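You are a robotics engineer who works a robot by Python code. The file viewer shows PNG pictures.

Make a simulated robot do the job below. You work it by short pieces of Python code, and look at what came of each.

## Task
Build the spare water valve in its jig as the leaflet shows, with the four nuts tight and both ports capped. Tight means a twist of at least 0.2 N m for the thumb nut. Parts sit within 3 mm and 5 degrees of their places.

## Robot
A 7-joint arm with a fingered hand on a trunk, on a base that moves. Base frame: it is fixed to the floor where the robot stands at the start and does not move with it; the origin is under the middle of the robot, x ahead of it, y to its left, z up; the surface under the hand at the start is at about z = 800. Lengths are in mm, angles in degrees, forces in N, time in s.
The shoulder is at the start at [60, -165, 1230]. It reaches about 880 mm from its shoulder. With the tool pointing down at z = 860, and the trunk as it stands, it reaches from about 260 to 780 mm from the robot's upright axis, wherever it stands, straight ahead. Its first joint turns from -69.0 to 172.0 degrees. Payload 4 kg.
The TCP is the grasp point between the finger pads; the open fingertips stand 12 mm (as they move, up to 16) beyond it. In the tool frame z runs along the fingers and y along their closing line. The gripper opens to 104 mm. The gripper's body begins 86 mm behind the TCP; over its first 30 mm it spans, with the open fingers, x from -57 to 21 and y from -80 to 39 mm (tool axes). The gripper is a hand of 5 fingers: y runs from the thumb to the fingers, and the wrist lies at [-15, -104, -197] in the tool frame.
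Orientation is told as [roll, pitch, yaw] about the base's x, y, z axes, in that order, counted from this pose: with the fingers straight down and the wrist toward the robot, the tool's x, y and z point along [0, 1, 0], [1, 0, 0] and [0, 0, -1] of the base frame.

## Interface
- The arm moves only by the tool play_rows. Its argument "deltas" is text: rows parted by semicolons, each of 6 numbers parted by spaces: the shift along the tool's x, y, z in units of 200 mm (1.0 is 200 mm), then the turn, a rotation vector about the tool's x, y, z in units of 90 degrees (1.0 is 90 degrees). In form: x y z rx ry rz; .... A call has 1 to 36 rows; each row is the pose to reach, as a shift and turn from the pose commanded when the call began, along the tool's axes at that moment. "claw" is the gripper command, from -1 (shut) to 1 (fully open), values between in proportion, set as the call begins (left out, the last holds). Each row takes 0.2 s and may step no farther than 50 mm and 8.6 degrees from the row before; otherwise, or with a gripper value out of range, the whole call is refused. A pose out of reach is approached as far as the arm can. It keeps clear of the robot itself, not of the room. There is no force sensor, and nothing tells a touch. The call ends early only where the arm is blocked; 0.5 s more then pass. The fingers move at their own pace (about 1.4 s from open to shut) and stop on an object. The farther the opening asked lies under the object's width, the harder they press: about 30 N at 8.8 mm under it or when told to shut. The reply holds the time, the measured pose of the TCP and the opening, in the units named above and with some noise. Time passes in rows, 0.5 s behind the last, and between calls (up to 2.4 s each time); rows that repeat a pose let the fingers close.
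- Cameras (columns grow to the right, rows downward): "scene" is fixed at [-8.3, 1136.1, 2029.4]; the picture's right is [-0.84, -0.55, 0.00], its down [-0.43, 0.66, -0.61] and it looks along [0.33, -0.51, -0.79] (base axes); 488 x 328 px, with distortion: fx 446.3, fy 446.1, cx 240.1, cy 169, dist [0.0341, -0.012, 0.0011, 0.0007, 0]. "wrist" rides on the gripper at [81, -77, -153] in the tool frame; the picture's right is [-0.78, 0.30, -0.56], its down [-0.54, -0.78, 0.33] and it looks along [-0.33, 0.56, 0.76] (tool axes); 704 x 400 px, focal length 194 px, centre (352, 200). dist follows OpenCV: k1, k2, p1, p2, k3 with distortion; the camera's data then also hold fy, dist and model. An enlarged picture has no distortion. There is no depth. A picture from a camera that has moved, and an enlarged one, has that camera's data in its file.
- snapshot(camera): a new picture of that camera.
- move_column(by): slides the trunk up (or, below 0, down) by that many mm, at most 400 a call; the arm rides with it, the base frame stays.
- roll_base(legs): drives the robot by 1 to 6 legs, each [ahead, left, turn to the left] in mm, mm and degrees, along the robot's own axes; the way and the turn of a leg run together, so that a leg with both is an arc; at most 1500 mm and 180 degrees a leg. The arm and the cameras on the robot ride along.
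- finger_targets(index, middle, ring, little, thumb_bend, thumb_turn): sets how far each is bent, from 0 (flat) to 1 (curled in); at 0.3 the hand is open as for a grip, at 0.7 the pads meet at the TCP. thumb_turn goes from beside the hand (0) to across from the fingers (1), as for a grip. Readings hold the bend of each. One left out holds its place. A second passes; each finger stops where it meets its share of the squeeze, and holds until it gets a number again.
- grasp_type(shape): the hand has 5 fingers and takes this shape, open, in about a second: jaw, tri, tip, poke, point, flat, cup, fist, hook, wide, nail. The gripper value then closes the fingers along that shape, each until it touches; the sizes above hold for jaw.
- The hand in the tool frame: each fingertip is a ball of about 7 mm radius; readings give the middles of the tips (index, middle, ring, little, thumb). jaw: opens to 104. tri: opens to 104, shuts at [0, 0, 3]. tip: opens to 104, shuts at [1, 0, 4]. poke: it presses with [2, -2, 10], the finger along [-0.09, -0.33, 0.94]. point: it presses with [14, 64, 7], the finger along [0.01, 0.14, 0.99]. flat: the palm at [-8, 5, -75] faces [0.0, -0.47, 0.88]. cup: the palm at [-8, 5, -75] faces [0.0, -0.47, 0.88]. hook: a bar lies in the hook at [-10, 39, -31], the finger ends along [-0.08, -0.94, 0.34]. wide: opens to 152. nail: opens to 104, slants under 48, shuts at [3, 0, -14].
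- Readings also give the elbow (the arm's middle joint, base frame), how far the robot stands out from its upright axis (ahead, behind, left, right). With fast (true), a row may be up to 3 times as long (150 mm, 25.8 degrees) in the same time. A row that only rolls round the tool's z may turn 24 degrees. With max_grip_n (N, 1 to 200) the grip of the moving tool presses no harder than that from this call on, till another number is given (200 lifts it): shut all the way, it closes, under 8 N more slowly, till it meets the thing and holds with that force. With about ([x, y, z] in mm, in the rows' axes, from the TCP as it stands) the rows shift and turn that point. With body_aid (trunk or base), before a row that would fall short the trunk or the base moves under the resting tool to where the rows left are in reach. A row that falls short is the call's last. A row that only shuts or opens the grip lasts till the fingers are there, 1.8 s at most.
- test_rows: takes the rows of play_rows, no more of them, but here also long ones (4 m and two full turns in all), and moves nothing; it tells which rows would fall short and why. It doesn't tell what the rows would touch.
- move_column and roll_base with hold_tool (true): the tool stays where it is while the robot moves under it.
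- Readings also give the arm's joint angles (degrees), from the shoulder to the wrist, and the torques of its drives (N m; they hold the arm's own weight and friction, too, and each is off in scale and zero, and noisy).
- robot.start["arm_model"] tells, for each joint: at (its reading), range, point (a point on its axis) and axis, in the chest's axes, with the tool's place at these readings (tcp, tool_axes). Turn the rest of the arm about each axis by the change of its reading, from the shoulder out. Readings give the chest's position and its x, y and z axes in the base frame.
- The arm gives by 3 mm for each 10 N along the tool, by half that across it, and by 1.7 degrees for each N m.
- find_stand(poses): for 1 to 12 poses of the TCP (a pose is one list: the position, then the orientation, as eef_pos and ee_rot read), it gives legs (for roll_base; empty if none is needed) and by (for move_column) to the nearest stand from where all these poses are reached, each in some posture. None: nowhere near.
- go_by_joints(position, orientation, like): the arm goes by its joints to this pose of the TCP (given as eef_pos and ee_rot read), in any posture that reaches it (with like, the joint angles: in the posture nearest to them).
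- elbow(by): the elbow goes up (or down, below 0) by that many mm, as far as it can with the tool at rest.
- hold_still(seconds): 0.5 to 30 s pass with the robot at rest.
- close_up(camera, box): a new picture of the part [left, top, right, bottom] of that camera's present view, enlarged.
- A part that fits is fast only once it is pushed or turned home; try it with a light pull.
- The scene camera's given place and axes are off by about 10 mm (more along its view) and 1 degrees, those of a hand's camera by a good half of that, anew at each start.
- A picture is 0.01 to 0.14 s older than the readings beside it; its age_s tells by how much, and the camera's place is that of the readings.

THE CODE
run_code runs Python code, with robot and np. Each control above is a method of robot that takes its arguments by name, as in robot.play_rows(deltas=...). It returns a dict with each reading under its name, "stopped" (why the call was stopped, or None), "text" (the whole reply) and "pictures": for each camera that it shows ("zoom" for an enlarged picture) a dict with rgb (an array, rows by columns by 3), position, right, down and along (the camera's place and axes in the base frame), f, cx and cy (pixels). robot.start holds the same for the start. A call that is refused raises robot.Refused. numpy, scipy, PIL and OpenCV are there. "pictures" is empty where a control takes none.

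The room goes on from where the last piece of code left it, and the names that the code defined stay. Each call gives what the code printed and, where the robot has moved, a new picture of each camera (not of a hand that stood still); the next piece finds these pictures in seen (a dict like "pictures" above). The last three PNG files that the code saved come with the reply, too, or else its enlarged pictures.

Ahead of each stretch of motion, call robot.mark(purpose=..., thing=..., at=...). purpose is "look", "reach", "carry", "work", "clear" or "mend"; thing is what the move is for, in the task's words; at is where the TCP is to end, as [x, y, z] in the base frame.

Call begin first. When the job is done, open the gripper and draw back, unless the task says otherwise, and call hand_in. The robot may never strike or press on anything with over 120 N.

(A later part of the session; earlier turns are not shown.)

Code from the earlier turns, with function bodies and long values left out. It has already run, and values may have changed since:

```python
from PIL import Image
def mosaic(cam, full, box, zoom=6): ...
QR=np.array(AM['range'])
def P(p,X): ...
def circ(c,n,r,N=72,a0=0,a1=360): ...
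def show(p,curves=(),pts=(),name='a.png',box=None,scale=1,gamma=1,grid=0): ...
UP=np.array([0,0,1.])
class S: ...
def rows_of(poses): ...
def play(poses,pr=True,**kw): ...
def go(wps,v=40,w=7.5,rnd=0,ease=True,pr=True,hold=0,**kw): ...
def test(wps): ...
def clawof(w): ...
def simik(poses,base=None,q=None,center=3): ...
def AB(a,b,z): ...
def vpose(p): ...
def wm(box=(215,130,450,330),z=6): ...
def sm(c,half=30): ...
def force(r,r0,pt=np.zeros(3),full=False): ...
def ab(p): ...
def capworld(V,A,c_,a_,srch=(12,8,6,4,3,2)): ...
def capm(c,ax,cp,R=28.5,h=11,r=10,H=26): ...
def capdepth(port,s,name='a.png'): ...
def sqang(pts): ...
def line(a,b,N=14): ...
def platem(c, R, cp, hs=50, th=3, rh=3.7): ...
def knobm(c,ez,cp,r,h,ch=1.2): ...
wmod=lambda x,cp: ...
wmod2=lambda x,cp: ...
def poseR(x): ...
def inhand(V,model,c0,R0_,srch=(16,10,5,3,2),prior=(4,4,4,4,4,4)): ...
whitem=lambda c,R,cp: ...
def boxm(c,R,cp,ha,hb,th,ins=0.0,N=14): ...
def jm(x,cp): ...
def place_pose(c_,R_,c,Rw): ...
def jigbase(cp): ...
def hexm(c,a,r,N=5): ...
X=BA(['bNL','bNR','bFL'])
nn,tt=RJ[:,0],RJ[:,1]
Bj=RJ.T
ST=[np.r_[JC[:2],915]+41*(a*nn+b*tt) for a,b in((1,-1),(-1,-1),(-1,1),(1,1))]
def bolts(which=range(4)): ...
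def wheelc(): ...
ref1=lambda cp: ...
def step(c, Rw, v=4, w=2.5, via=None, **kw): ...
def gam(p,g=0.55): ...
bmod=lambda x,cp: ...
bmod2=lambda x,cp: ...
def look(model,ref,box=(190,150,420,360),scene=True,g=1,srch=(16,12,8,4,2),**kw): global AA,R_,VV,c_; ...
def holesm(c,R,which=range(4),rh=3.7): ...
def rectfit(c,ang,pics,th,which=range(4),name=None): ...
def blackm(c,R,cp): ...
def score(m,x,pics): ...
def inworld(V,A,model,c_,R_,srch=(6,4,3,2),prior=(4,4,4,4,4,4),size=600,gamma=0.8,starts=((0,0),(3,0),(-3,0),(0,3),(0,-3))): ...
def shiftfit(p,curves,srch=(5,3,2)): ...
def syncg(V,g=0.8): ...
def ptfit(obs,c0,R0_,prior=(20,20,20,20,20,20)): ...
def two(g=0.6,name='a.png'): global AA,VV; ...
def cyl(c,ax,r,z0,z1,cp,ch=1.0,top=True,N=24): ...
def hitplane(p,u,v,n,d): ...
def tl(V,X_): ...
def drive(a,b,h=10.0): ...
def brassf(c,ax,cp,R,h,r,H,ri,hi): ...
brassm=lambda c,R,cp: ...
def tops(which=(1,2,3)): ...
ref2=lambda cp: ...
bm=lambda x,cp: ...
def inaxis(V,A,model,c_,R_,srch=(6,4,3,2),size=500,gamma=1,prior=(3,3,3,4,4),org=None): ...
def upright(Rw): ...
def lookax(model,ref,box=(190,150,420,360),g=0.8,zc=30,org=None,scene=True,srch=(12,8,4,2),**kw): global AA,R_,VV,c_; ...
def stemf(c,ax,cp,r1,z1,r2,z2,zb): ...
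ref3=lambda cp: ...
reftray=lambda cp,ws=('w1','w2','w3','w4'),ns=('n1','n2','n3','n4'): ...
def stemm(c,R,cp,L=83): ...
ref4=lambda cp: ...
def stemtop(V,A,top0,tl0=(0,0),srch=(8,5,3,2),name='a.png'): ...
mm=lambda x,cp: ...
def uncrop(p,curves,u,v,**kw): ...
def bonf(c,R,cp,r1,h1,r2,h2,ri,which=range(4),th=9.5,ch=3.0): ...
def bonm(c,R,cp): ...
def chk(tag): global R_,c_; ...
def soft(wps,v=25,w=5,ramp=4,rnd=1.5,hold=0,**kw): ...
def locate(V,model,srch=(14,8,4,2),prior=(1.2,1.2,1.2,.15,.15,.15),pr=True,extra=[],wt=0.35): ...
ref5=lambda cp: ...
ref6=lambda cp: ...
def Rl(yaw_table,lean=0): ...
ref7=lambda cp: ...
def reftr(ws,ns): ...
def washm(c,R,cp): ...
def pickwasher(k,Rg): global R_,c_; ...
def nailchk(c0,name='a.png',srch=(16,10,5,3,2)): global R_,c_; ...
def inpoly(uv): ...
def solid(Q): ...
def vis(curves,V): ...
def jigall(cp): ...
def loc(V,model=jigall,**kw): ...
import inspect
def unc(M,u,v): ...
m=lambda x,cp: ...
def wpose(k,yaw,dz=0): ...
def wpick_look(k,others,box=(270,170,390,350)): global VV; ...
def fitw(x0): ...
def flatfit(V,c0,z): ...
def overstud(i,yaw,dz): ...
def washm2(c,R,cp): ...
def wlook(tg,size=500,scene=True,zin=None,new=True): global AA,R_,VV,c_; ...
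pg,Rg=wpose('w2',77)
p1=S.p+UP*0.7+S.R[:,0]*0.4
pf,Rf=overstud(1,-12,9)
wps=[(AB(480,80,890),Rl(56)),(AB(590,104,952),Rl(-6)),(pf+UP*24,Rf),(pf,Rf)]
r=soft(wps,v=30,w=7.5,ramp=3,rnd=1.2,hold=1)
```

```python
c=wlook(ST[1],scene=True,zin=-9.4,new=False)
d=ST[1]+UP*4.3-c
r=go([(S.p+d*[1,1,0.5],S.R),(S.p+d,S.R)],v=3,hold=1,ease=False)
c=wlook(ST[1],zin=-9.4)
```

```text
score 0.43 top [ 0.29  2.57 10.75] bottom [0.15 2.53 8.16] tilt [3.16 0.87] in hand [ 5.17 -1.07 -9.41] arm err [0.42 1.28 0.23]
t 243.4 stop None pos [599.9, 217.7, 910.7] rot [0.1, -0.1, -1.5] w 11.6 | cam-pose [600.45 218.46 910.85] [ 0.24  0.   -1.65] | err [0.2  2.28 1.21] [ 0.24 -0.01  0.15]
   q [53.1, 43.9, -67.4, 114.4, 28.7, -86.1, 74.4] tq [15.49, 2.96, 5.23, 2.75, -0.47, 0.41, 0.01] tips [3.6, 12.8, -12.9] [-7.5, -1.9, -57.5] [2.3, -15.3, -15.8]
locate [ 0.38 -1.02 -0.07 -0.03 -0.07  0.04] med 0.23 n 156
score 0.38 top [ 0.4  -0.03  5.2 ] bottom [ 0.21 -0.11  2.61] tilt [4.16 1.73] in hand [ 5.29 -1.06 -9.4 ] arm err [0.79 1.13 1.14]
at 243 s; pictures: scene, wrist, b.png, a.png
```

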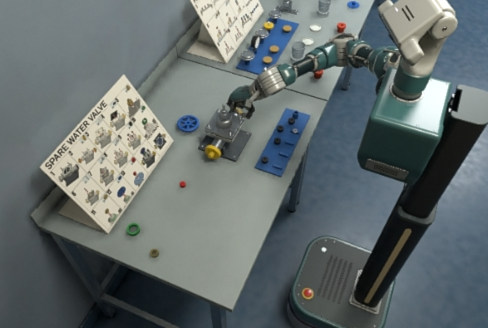

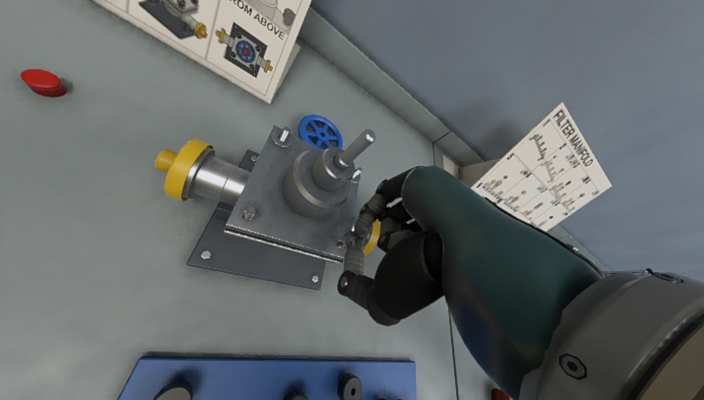

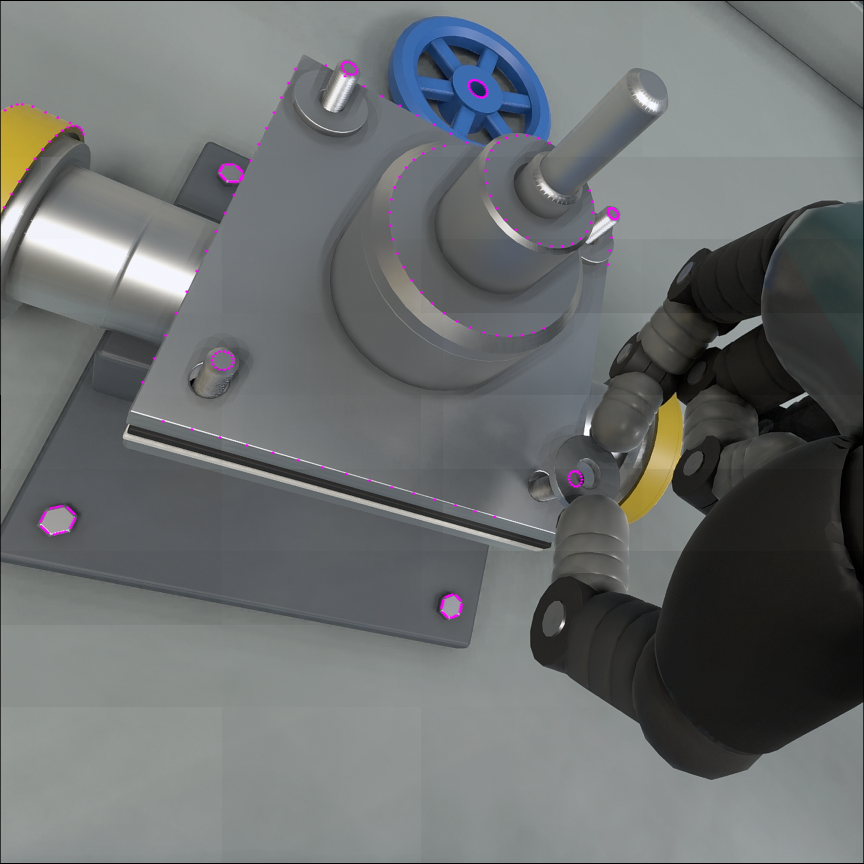

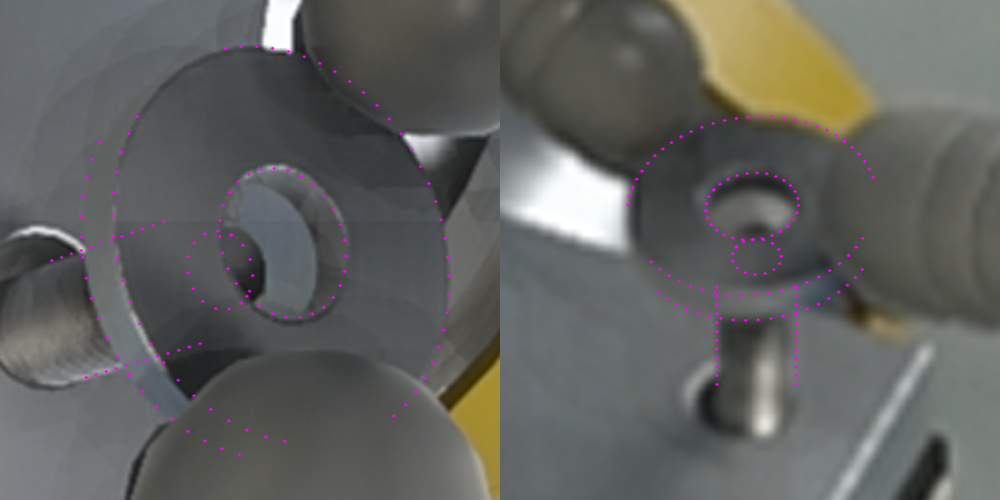

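```python
rf=S.r
r=go([(S.p-UP*5.5-0.15*nn-0.15*tt,S.R)],v=1.9,hold=1,ease=False);print(Bj@force(r,rf))
c=wlook(ST[1],zin=-9.4)
```

```text
t 244.3 stop None pos [600.2, 216.9, 904.0] rot [0.1, 0.0, -1.5] w 11.6 | cam-pose [600.26 217.72 904.37] [ 0.29  0.01 -1.56] | err [0.13 1.71 0.22] [0.29 0.   0.24]
   q [52.5, 43.9, -67.7, 113.9, 28.1, -85.3, 74.5] tq [15.57, 3.35, 5.26, 2.47, -0.7, 0.4, 0.08] tips [3.6, 12.1, -13.5] [-7.5, -1.9, -57.5] [2.3, -15.3, -15.8]
[ 1.24 -0.33 -0.45]
locate [ 0.81 -0.52 -0.21 -0.08  0.   -0.01] med 0.24 n 155
score 0.36 top [ 0.54 -0.21 -1.41] bottom [ 0.45 -0.06 -4.01] tilt [ 2.12 -3.41] in hand [ 5.38 -1.14 -9.4 ] arm err [1.14 1.   0.02]
at 244 s; pictures: scene, wrist, b.png, a.png
```

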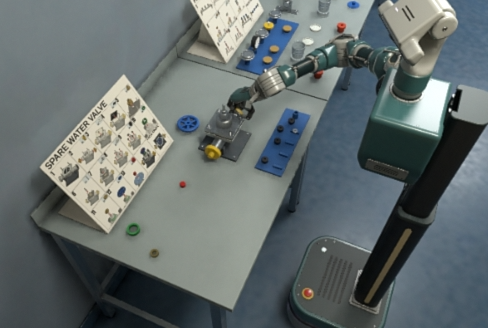

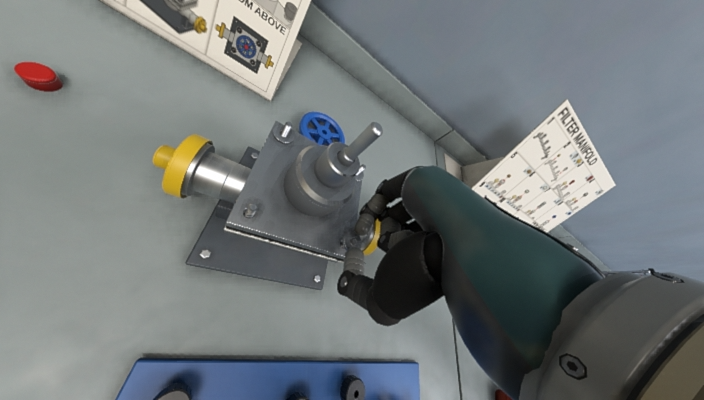

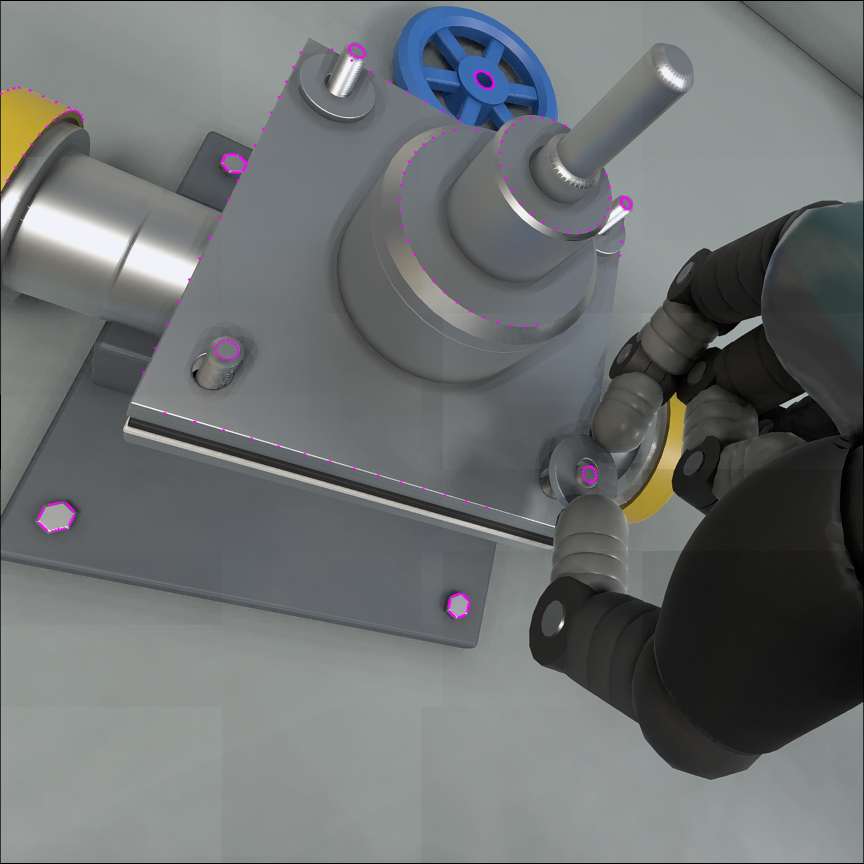

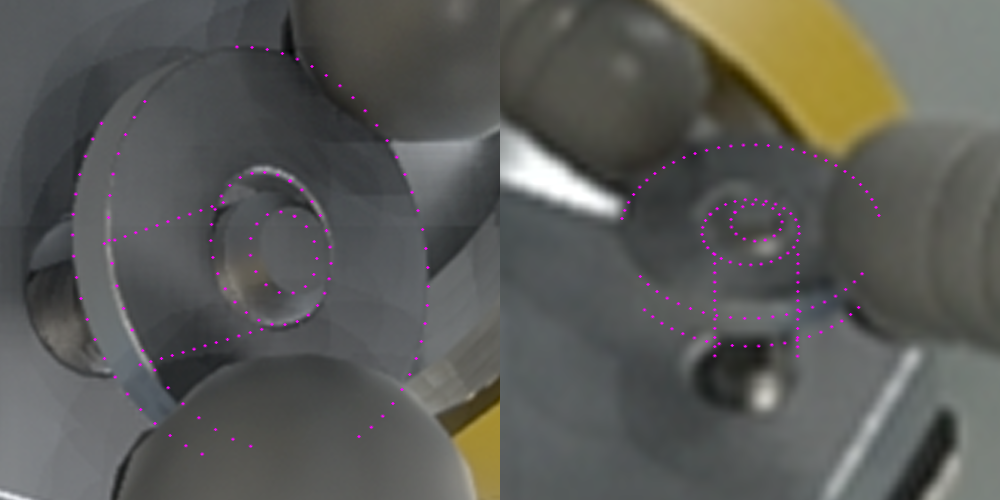

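```python
r=go([(S.p-UP*5.5-0.3*nn,S.R)],v=2.5,ease=False)
robot.mark(purpose='clear',thing='washer',at=[float(v) for v in S.p+UP*40])
r=play([(S.p,S.R)],claw=clawof(29))
VV=gam(wm((300,195,420,300)),0.8);Image.fromarray(VV['rgb']).save('a.png')
pg,Rg=wpose('w1',-77);pf,Rf=overstud(2,-88,9)
seq=[(S.p+UP*35,S.R),(AB(560,75,925),Rl(-35)),(AB(470,25,860),Rl(-70)),(pg+UP*12,Rg),(pg,Rg),(pg+UP*21,Rg),(AB(480,60,890),Rl(-80)),(AB(590,185,955),Rl(-88)),(pf+UP*24,Rf),(pf-UP*18,Rf)]
simik(seq);test(seq);print(QR)
```

```text
t 245.2 stop None pos [600.0, 216.3, 899.0] rot [0.1, -0.1, -1.5] w 11.5 | cam-pose [598.87 217.39 898.86] [ 0.17 -0.01 -1.64] | err [-0.96  1.43  0.22] [ 0.17 -0.01  0.16]
   q [51.9, 43.8, -67.9, 113.7, 27.4, -84.8, 74.7] tq [15.6, 2.12, 4.99, 2.79, -0.57, 0.47, 0.06] tips [3.6, 12.1, -13.5] [-7.5, -1.9, -57.5] [2.3, -15.3, -15.8]
t 246.7 stop None pos [601.2, 217.2, 899.2] rot [0.1, -0.1, -1.5] w 28.8 | cam-pose [598.74 217.97 899.29] [ 0.23 -0.01 -1.61] | err [-1.1   2.01  0.65] [ 0.23 -0.02  0.19]
   q [51.9, 43.8, -67.9, 113.7, 27.4, -84.8, 74.7] tq [15.72, 2.66, 5.26, 2.71, -0.51, 0.42, 0.05] tips [1.3, 21.8, -13.2] [-8.8, -3.8, -48.1] [2.3, -21.7, -15.8]
[600. 216. 934.] [ 0.  0. -2.] [ 56.  45. -67. 115.  32. -87.  74.] 0.0 0.0
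[538. 173. 925.] [  0.   0. -25.] [  55.   49.  -72.  126.   30. -104.  101.] 0.0 0.0
[458. 108. 860.] [  0.   0. -60.] [  64.   51.  -98.  128.   41. -111.  149.] 0.0 0.0
[438.  92. 821.] [  0.   0. -67.] [  57.   52.  -98.  126.   38. -110.  156.] 0.0 0.0
[438.  92. 809.] [  0.   0. -67.] [  54.   51.  -96.  124.   36. -109.  155.] 0.0 0.0
[438.  92. 830.] [  0.   0. -67.] [  56.   52.  -95.  127.   38. -112.  155.] 0.0 0.0
[462. 144. 890.] [  0.   0. -70.] [  80.   41. -108.  125.   61. -110.  167.] 0.0 0.0
[548. 287. 955.] [  0.   0. -78.] [  97.   14. -113.   94.   87. -104.  165.] 0.0 0.0
[580. 301. 939.] [  0.   0. -78.] [  97.    9. -117.   84.   88. -100.  160.] 0.0 0.0
[580. 301. 897.] [  0.   0. -78.] [  92.    8. -118.   81.   84.  -98.  161.] 0.0 0.0
every row is in reach

[[ -66.  170.]
 [ -23.  147.]
 [-147.  147.]
 [   2.  144.]
 [-164.  164.]
 [-115.  115.]
 [-172.  172.]]
at 247 s; pictures: scene, wrist, a.png
```

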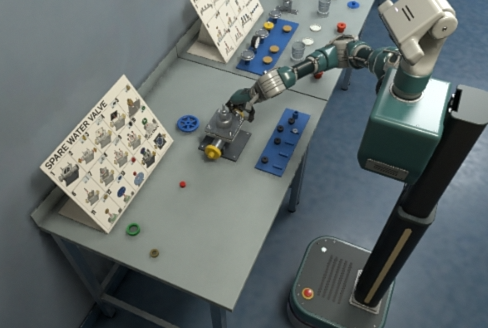

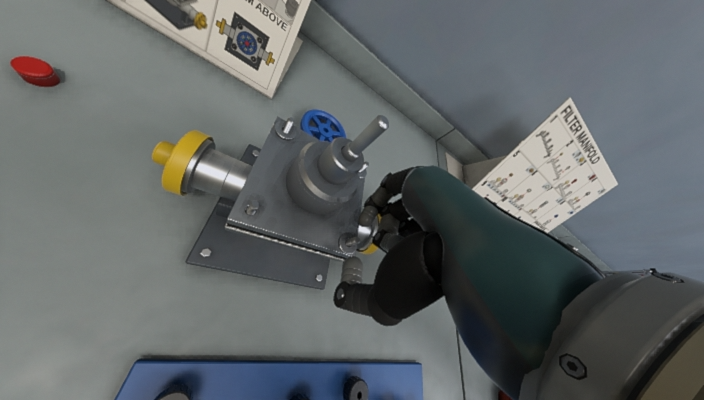

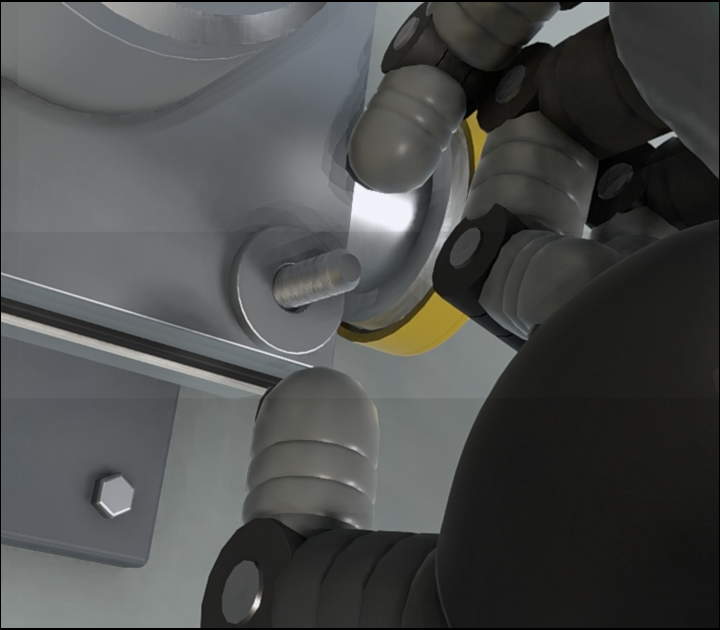

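```python
robot.mark(purpose='reach',thing='washer',at=[float(v) for v in pg])
wps=[(S.p+UP*34,S.R),(AB(560,75,928),Rl(-33)),(AB(466,23,862),Rl(-70)),(pg+UP*12,Rg)]
r=soft(wps,v=32,w=7.5,ramp=3,rnd=1.0,hold=1)
def wpick_look(k,others,nuts=(),box=(250,130,430,350)):
    global VV
    VV=gam(wm(box),0.8);cv=[circ(X[j],UP,r_,24) for j in [k]+others for r_ in(9.5,3.45)]+[circ(X[j],UP,3.25,24) for j in nuts]
    locate(VV,lambda cp:cv,srch=(20,12,6,3,2),prior=(2,2,1.0,.15,.15,.15))
    p,R=vpose(VV);show(VV,cv,name='b.png',scale=0.6)
    print('washer in tool',R.T@(X[k]-p),'arm err',Bj@(p-S.p));return p,R
print([(k,P(S.w,X[k]).round(0)) for k in('w1','n1','n2','n3','n4')])
ph,Rh=wpick_look('w1',[],['n2','n3'],box=(130,170,390,350))
```

```text
t 249.9 stop None pos [437.1, 90.8, 821.0] rot [0.1, 0.2, -66.4] w 28.8 | cam-pose [437.88  92.5  821.25] [  0.31   0.31 -66.64] | err [-0.28  0.61 -0.13] [ 0.41 -0.16  0.16]
   q [49.3, 51.3, -89.2, 126.2, 34.1, -113.9, 152.2] tq [11.48, 4.24, 3.59, 3.41, -0.24, -0.33, 0.01] tips [1.3, 21.8, -13.2] [-8.8, -3.8, -48.1] [2.3, -21.7, -15.8]
[('w1', array([[349., 244.]])), ('n1', array([[352., 193.]])), ('n2', array([[298., 212.]])), ('n3', array([[245., 296.]])), ('n4', array([[-93., 629.]]))]
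locate [ 0.51 -0.71 -0.34  0.    0.    0.02] med 0.4 n 63
washer in tool [ 2.72 -0.66  1.55] arm err [ 0.21 -0.14 -0.46]
at 250 s; pictures: scene, wrist, b.png
```

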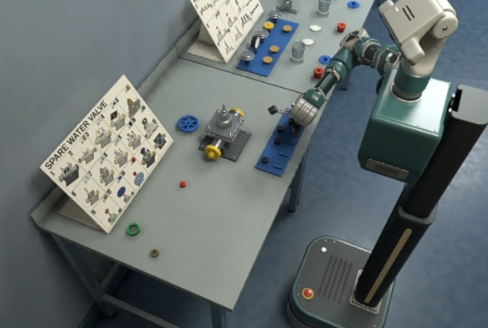

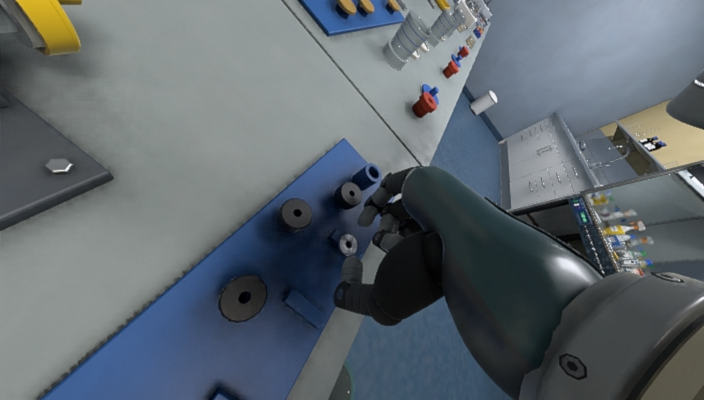

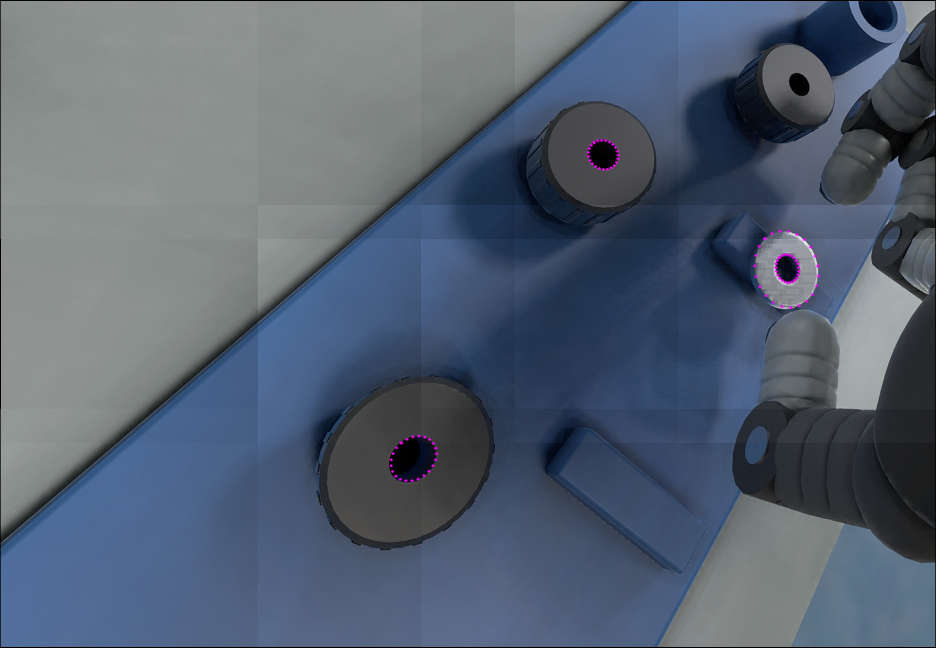

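```python
pg2,Rg2=wpose('w1',-86);pg2=pg2+UP*0.5
t_=robot.test_rows(deltas=rows_of([(pg2+UP*6,Rl(-83)),(pg2,Rg2),(pg2+UP*21,Rg2)]))['text'].split('fingertips')[0];print(t_)
if t_.startswith('every'):
    r=go([(pg2+UP*6,Rl(-84)),(pg2,Rg2)],v=5,w=4,hold=1)
    ph,Rh=wpick_look('w1',[],['n2','n3'],box=(130,170,390,350))
else: Image.fromarray(S.w['rgb']).save('a.png')
```

```text
every row is in reach

t 251.2 stop None pos [437.6, 92.5, 811.1] rot [0.2, 0.1, -75.5] w 28.8 | cam-pose [438.49  92.34 809.54] [  0.18   0.08 -75.54] | err [ 0.55  0.05 -0.33] [ 0.12 -0.15  0.26]
   q [47.9, 48.9, -87.3, 122.1, 38.2, -115.6, 159.4] tq [11.81, 3.15, 3.5, 2.87, -0.24, -0.39, 0.01] tips [1.3, 21.8, -13.2] [-8.8, -3.8, -48.1] [2.3, -21.7, -15.8]
locate [-0.35 -0.1  -0.08  0.    0.   -0.01] med 0.21 n 67
washer in tool [ 2.75 -0.6  -9.9 ] arm err [ 0.19 -0.08 -0.41]
at 251 s; pictures: scene, wrist, b.png
```

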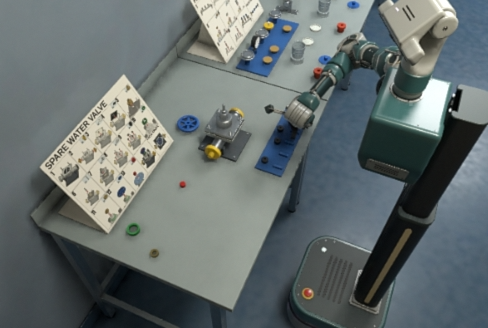

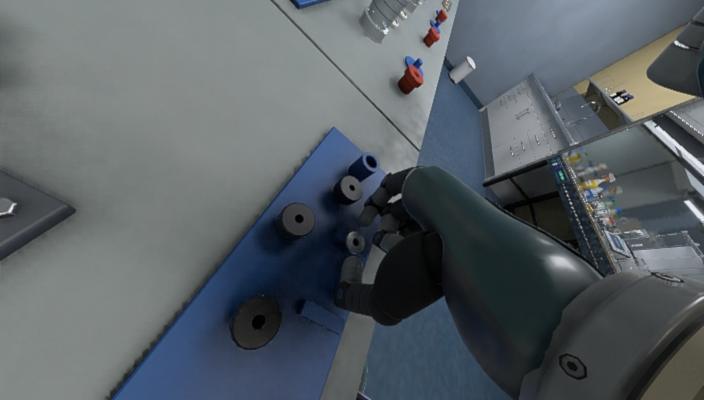

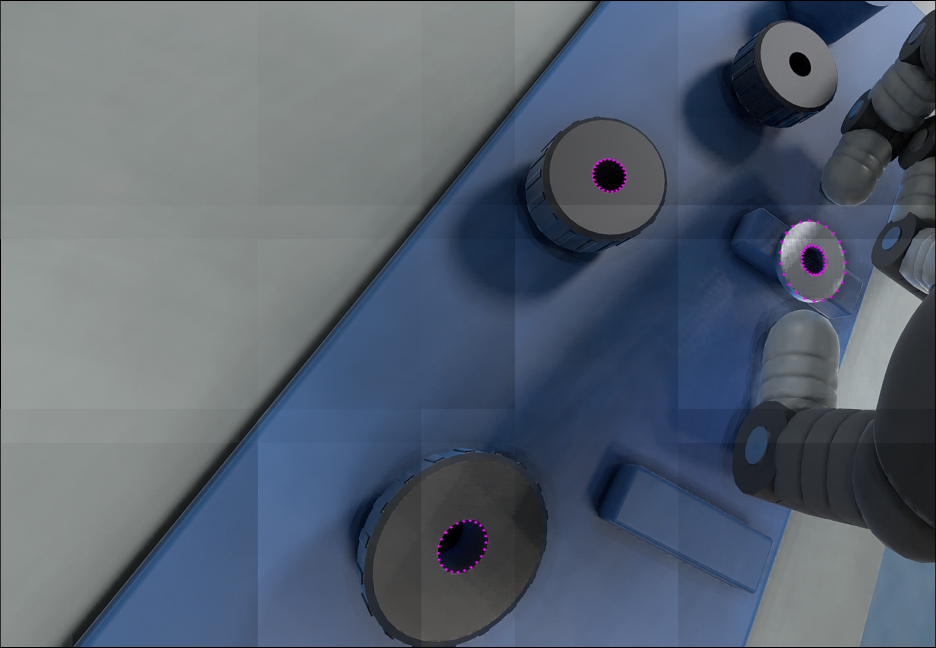

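```python
p1=S.p.copy()
r=play([(p1,S.R)]*6,claw=-1,max_grip_n=5)
if r['gripper_width']>8:
    robot.mark(purpose='carry',thing='washer',at=[float(v) for v in ST[2]-UP*10])
    r=play([(p1+UP*z,S.R) for z in (5,13,21)])
Image.fromarray(nailchk(np.array([3.5,-0.8,-9.0]))).save('a.png')
pf,Rf=overstud(2,-88,9)
wps=[(AB(470,45,880),Rl(-78)),(AB(590,196,955),Rl(-86)),(pf+UP*24,Rf),(pf,Rf)]
test(wps)
```

```text
t 253.5 stop None pos [437.6, 92.6, 811.5] rot [0.2, 0.1, -75.5] w 12.4 | cam-pose [438.6   92.34 809.9 ] [  0.2    0.09 -75.51] | err [0.66 0.04 0.03] [ 0.13 -0.17  0.29]
   q [47.9, 48.9, -87.3, 122.1, 38.2, -115.6, 159.3] tq [11.44, 3.56, 3.51, 2.77, -0.19, -0.35, 0.01] tips [3.4, 12.8, -12.4] [-8.0, -2.6, -53.6] [2.1, -15.9, -14.5]
t 254.5 stop None pos [436.6, 91.7, 831.4] rot [0.2, 0.1, -75.5] w 12.3 | cam-pose [436.52  93.13 831.05] [  0.3    0.24 -75.52] | err [-1.42  0.84  0.18] [ 0.31 -0.23  0.28]
   q [54.9, 49.6, -92.4, 124.9, 43.6, -115.6, 162.8] tq [12.07, 2.58, 3.82, 2.84, -0.11, -0.53, 0.02] tips [4.6, 12.3, -14.8] [-7.2, -2.9, -53.0] [2.1, -15.9, -14.5]
fit [ 3.8  -1.61 -8.78 -0.89 -0.49 -0.  ] med 0.29 n 57
in hand [ 3.8  -1.61 -8.78] tilt [0.25 0.98]
every row is in reach
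at 255 s; pictures: scene, wrist, a.png
```

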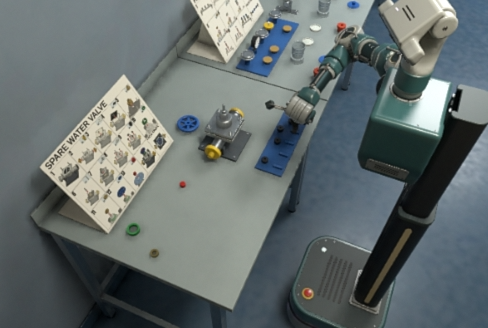

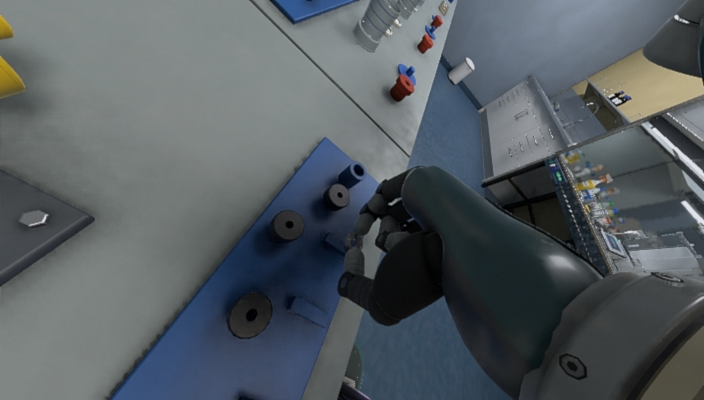

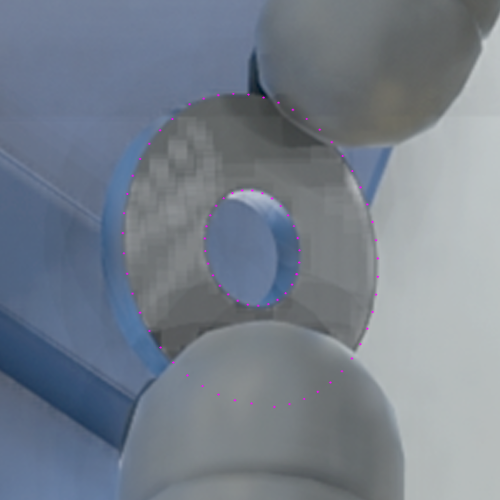

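```python
r=soft(wps,v=30,w=7.5,ramp=3,rnd=1.2,hold=1)
c=wlook(ST[2])
```

```text
t 257.9 stop None pos [579.9, 302.4, 915.5] rot [0.1, 0.2, -77.6] w 11.7 | cam-pose [581.55 300.76 915.91] [  0.19   0.23 -77.81] | err [-0.06 -0.26  0.69] [ 0.27 -0.14 -0.01]
   q [92.7, 8.8, -115.0, 82.8, 83.6, -100.7, 161.1] tq [21.13, -0.34, 4.5, -1.15, -0.25, -0.41, 0.09] tips [3.6, 11.3, -14.3] [-7.7, -3.2, -55.7] [1.2, -14.5, -15.0]
locate [-0.06  1.61 -0.74  0.01  0.05  0.11] med 0.32 n 200
score 0.41 top [0.44 1.66 9.56] bottom [0.43 1.56 6.97] tilt [0.24 2.22] in hand [ 4.16 -1.93 -9.38] arm err [ 0.12  1.36 -0.05]
at 258 s; pictures: scene, wrist, b.png, a.png
```

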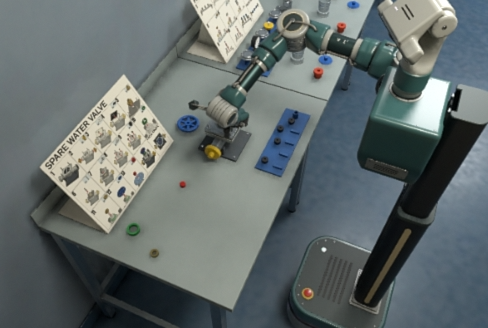

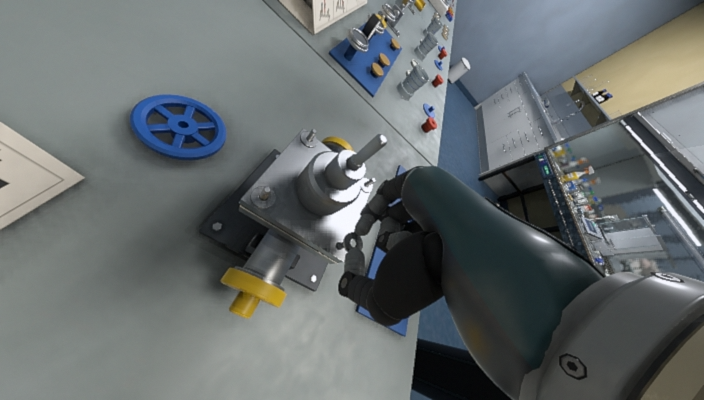

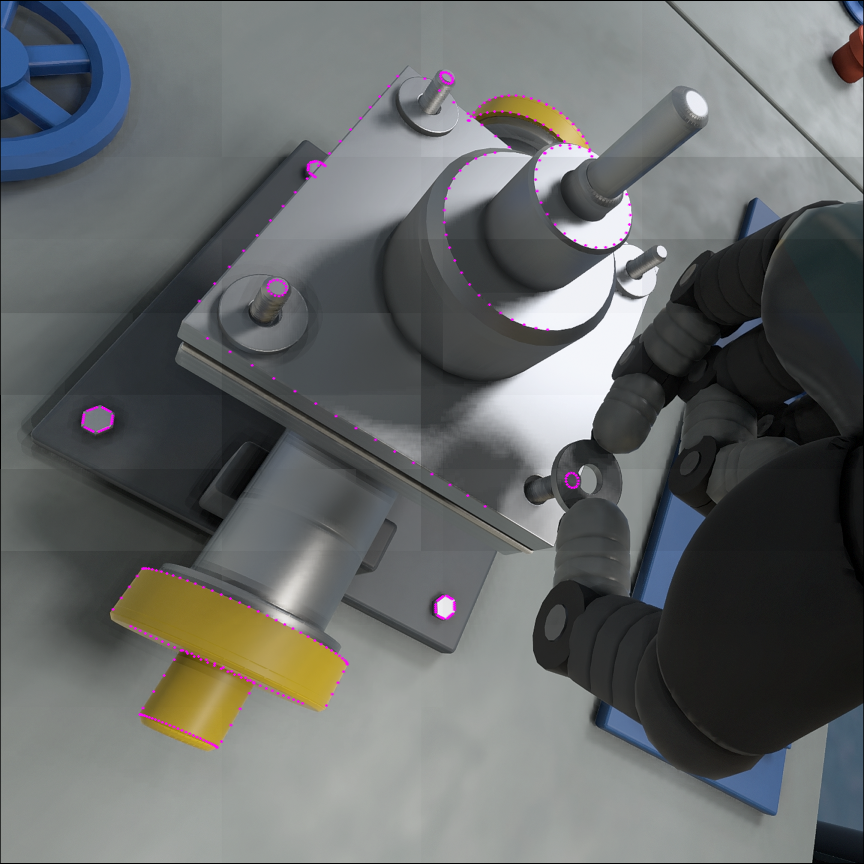

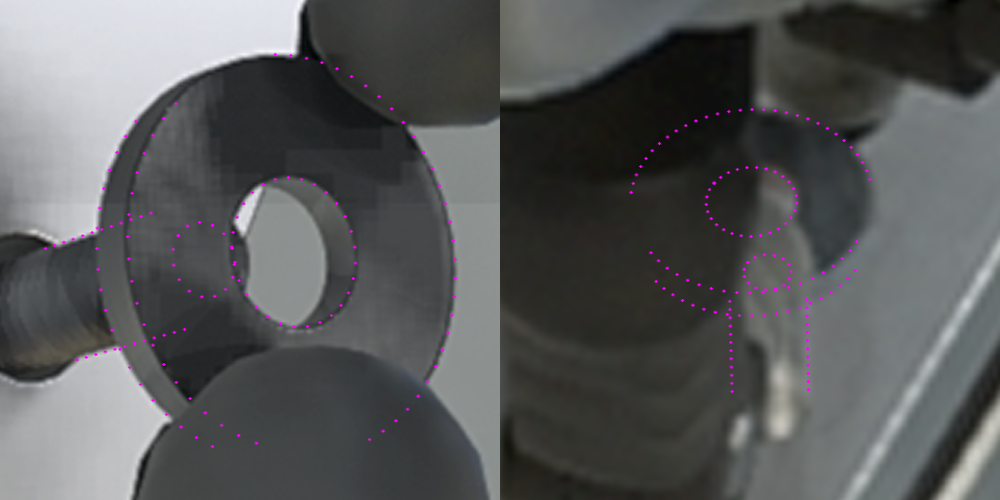

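```python
c=wlook(ST[2],scene=False,zin=-9.2,new=False)
d=ST[2]+UP*4.0-c
r=go([(S.p+d*[1,1,0.5],S.R),(S.p+d,S.R)],v=3,hold=1,ease=False)
c=wlook(ST[2],scene=False,zin=-9.2)
```

```text
score 0.56 top [0.36 1.58 9.39] bottom [0.35 1.47 6.79] tilt [0.27 2.46] in hand [ 4.07 -1.86 -9.2 ] arm err [ 0.12  1.36 -0.05]
t 258.6 stop None pos [581.7, 298.9, 909.6] rot [0.2, 0.2, -77.6] w 11.7 | cam-pose [582.05 299.5  910.78] [  0.26   0.26 -77.67] | err [0.52 0.11 0.95] [ 0.31 -0.2   0.13]
   q [92.2, 9.0, -115.3, 82.8, 83.0, -100.2, 161.2] tq [20.43, -0.18, 4.47, -1.58, -0.21, -0.42, 0.02] tips [3.6, 11.3, -14.3] [-7.7, -3.2, -55.7] [1.2, -14.5, -15.0]
locate [ 0.04  0.31 -1.16 -0.    0.01  0.02] med 0.35 n 183
score 0.57 top [ 0.49 -1.01  3.85] bottom [ 0.47 -1.14  1.25] tilt [0.44 2.76] in hand [ 4.09 -1.89 -9.2 ] arm err [ 0.62  0.31 -0.21]
at 259 s; pictures: scene, wrist, b.png, a.png
```

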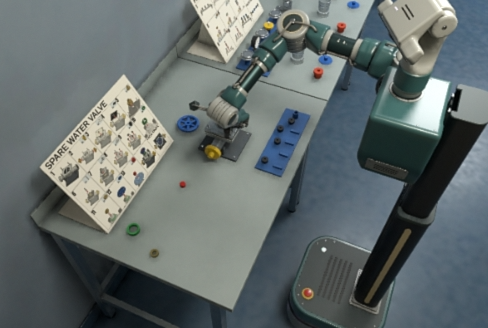

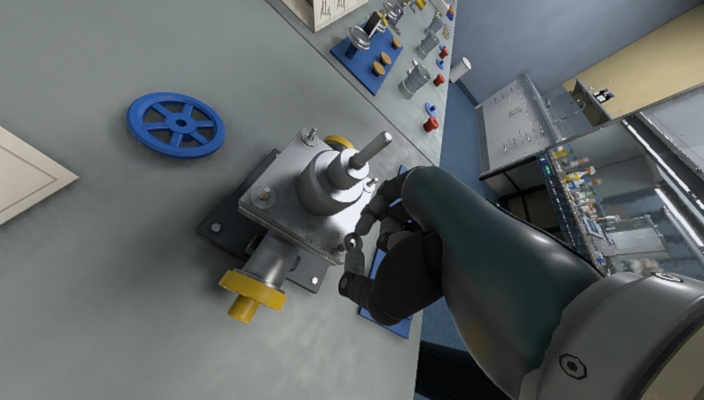

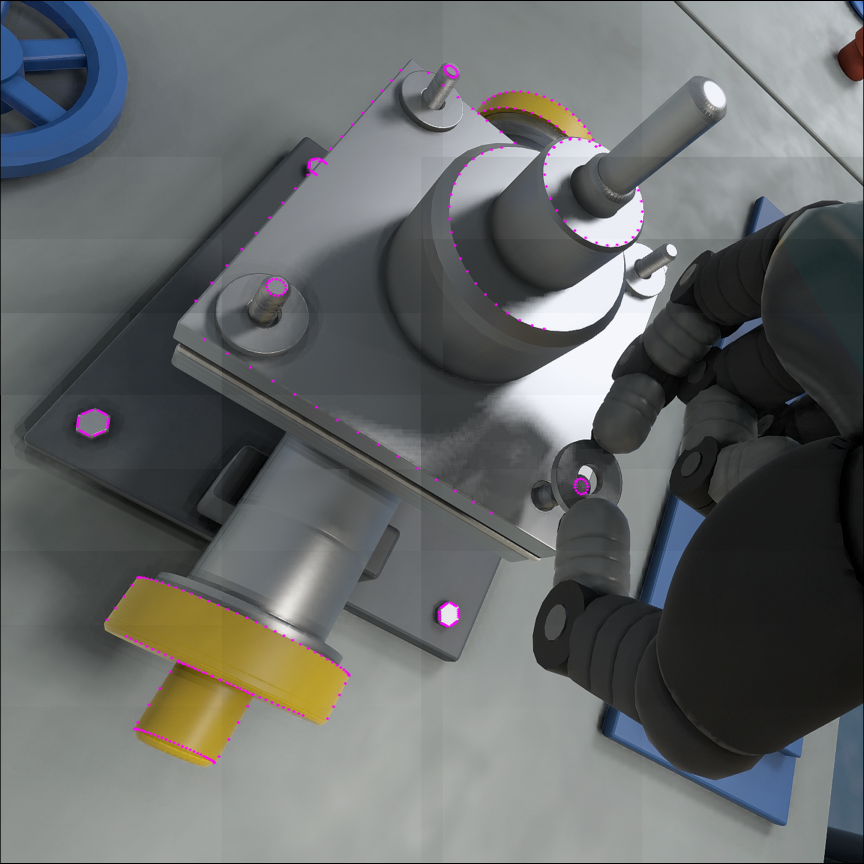

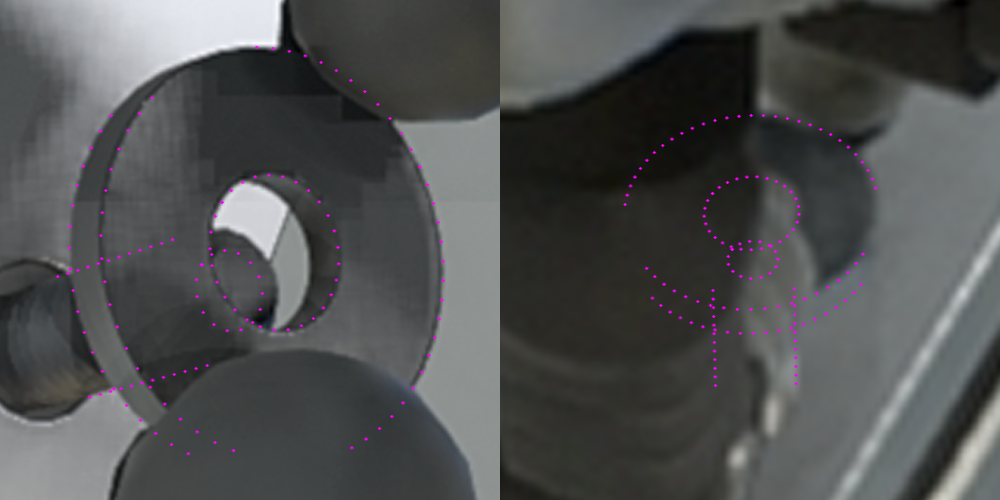

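```python
rf=S.r
p1=S.p-0.5*nn+0.8*tt-UP*0.3
r=go([(p1,S.R),(p1-UP*3.6,S.R)],v=1.4,hold=1,ease=False);print(Bj@force(r,rf))
c=wlook(ST[2],scene=False,zin=-9.2)
```

```text
t 259.8 stop None pos [580.7, 300.0, 907.2] rot [0.2, 0.2, -77.6] w 11.8 | cam-pose [580.65 301.23 905.89] [  0.25   0.26 -77.78] | err [-0.25  1.14 -0.05] [ 0.31 -0.19  0.02]
   q [91.8, 8.9, -115.4, 82.6, 82.8, -100.1, 161.3] tq [20.41, 0.09, 4.33, -1.08, -0.24, -0.41, 0.07] tips [3.6, 11.3, -14.3] [-7.7, -3.2, -55.7] [1.2, -14.5, -15.0]
[ 0.04 -0.11 -0.24]
locate [ 0.71 -1.12  0.23 -0.04  0.04  0.11] med 0.34 n 178
score 0.6 top [-0.17 -0.61  0.34] bottom [-0.2  -0.73 -2.26] tilt [0.74 2.7 ] in hand [ 4.09 -1.87 -9.2 ] arm err [ 0.45 -0.06  0.18]
at 260 s; pictures: scene, wrist, b.png, a.png
```

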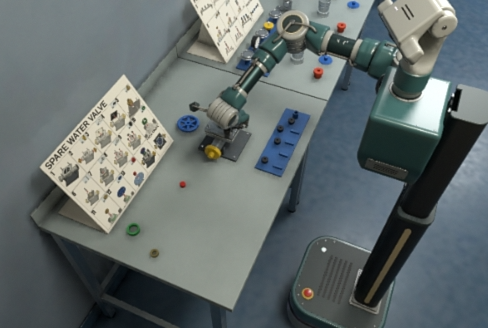

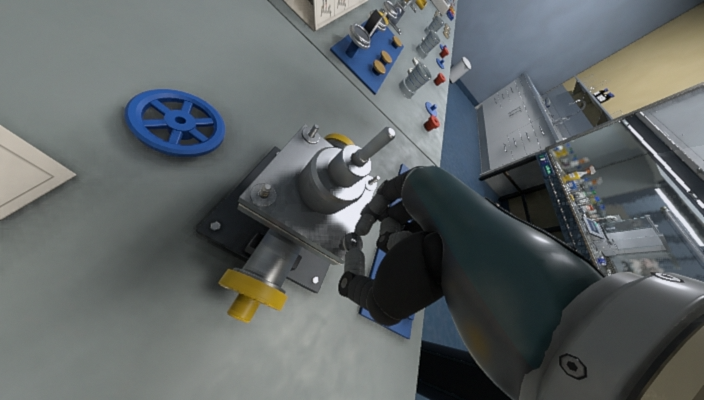

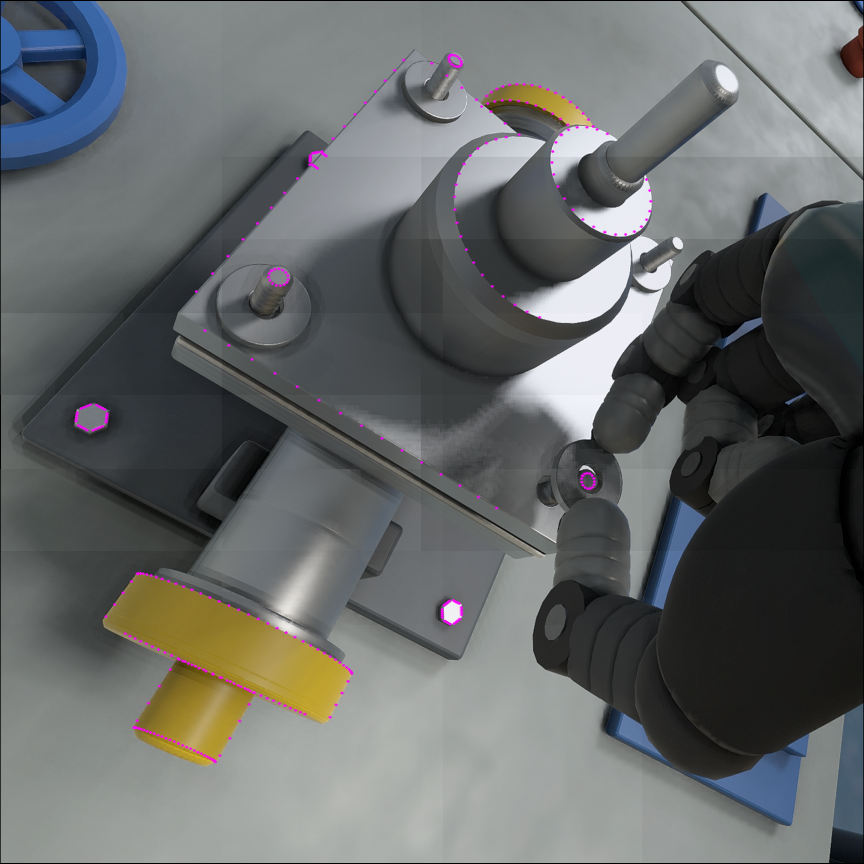

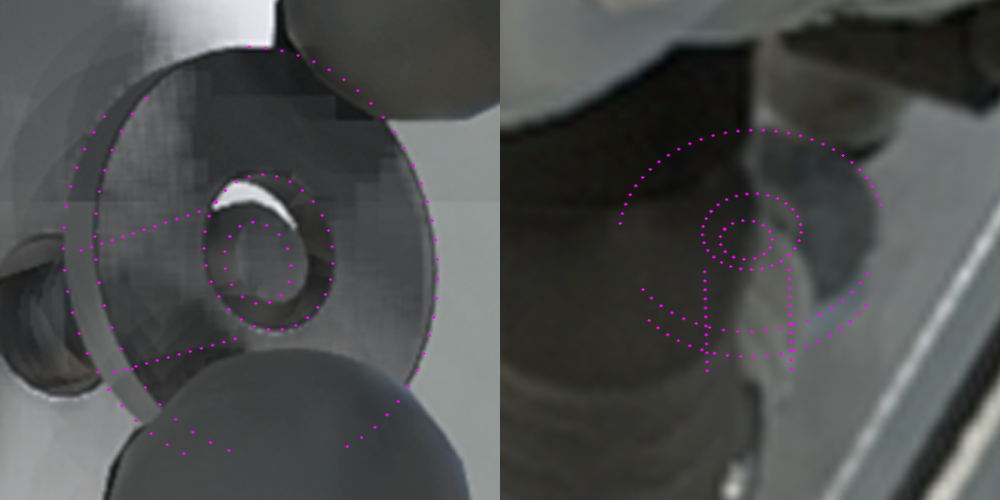

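```python
r=go([(S.p-UP*6.5+0.3*tt,S.R)],v=2.5,ease=False)
robot.mark(purpose='clear',thing='washer',at=[float(v) for v in S.p+UP*40])
r=play([(S.p,S.R)],claw=clawof(29))
VV=gam(wm((300,195,420,300)),0.8);Image.fromarray(VV['rgb']).save('a.png')
z=robot.close_up(camera='scene',box=[50,80,170,230])['pictures']['zoom'];Image.fromarray(z['rgb']).save('b.png');print(z['rgb'].shape)
import glob,os;print(sorted(glob.glob('*.png')))
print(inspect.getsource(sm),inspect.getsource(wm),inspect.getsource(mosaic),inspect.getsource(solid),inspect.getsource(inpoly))
```

```text
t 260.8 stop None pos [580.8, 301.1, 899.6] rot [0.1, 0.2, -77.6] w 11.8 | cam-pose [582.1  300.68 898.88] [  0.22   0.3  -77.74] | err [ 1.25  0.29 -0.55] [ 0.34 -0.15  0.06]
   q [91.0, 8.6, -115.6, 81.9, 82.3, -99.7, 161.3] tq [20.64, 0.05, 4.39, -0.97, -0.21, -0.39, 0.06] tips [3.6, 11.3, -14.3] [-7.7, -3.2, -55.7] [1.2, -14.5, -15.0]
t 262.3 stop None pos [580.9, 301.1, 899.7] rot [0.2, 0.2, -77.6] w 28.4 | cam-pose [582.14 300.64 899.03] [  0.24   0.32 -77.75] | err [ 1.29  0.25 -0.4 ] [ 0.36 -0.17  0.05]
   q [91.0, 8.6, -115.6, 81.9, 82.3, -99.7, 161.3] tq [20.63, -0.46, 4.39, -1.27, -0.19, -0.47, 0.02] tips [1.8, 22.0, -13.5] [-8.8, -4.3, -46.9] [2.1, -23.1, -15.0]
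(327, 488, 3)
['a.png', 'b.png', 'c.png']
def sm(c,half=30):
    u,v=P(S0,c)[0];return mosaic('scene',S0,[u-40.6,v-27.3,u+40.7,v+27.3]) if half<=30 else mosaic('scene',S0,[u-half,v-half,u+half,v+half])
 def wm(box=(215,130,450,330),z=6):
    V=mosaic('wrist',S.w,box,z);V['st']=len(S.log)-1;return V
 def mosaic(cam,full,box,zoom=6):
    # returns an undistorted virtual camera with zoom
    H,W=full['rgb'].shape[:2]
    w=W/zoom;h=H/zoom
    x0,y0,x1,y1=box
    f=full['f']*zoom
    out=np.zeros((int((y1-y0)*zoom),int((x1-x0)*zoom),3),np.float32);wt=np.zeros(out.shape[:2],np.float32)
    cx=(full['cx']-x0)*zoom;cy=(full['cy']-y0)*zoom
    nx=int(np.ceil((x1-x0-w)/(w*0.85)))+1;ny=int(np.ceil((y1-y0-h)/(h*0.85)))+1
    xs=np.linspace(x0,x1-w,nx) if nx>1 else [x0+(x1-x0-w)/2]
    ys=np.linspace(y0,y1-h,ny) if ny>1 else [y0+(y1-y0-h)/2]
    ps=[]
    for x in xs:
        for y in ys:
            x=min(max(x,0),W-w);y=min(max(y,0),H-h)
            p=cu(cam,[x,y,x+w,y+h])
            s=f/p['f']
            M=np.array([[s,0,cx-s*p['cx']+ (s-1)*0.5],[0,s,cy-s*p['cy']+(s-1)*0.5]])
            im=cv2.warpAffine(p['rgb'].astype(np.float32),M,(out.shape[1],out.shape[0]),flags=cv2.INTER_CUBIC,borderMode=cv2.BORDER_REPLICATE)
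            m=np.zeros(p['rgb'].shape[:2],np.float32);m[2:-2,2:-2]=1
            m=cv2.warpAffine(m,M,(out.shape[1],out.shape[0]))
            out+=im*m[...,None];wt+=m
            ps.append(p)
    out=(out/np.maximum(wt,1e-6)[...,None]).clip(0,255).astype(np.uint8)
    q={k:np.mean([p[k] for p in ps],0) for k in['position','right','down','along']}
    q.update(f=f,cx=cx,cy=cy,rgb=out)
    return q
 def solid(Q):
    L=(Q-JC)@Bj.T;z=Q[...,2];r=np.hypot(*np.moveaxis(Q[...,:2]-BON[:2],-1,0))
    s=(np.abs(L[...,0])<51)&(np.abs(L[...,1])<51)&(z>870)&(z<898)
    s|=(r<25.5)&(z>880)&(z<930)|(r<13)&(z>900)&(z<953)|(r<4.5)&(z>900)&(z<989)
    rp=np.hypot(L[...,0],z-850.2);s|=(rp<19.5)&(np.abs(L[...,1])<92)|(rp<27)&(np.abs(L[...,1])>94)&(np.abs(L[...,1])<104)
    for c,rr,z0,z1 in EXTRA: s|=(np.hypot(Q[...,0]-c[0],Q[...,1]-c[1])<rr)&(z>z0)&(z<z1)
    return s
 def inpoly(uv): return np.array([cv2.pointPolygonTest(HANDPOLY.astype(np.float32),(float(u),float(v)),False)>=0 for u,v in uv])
at 262 s; pictures: scene, wrist, a.png, b.png
```

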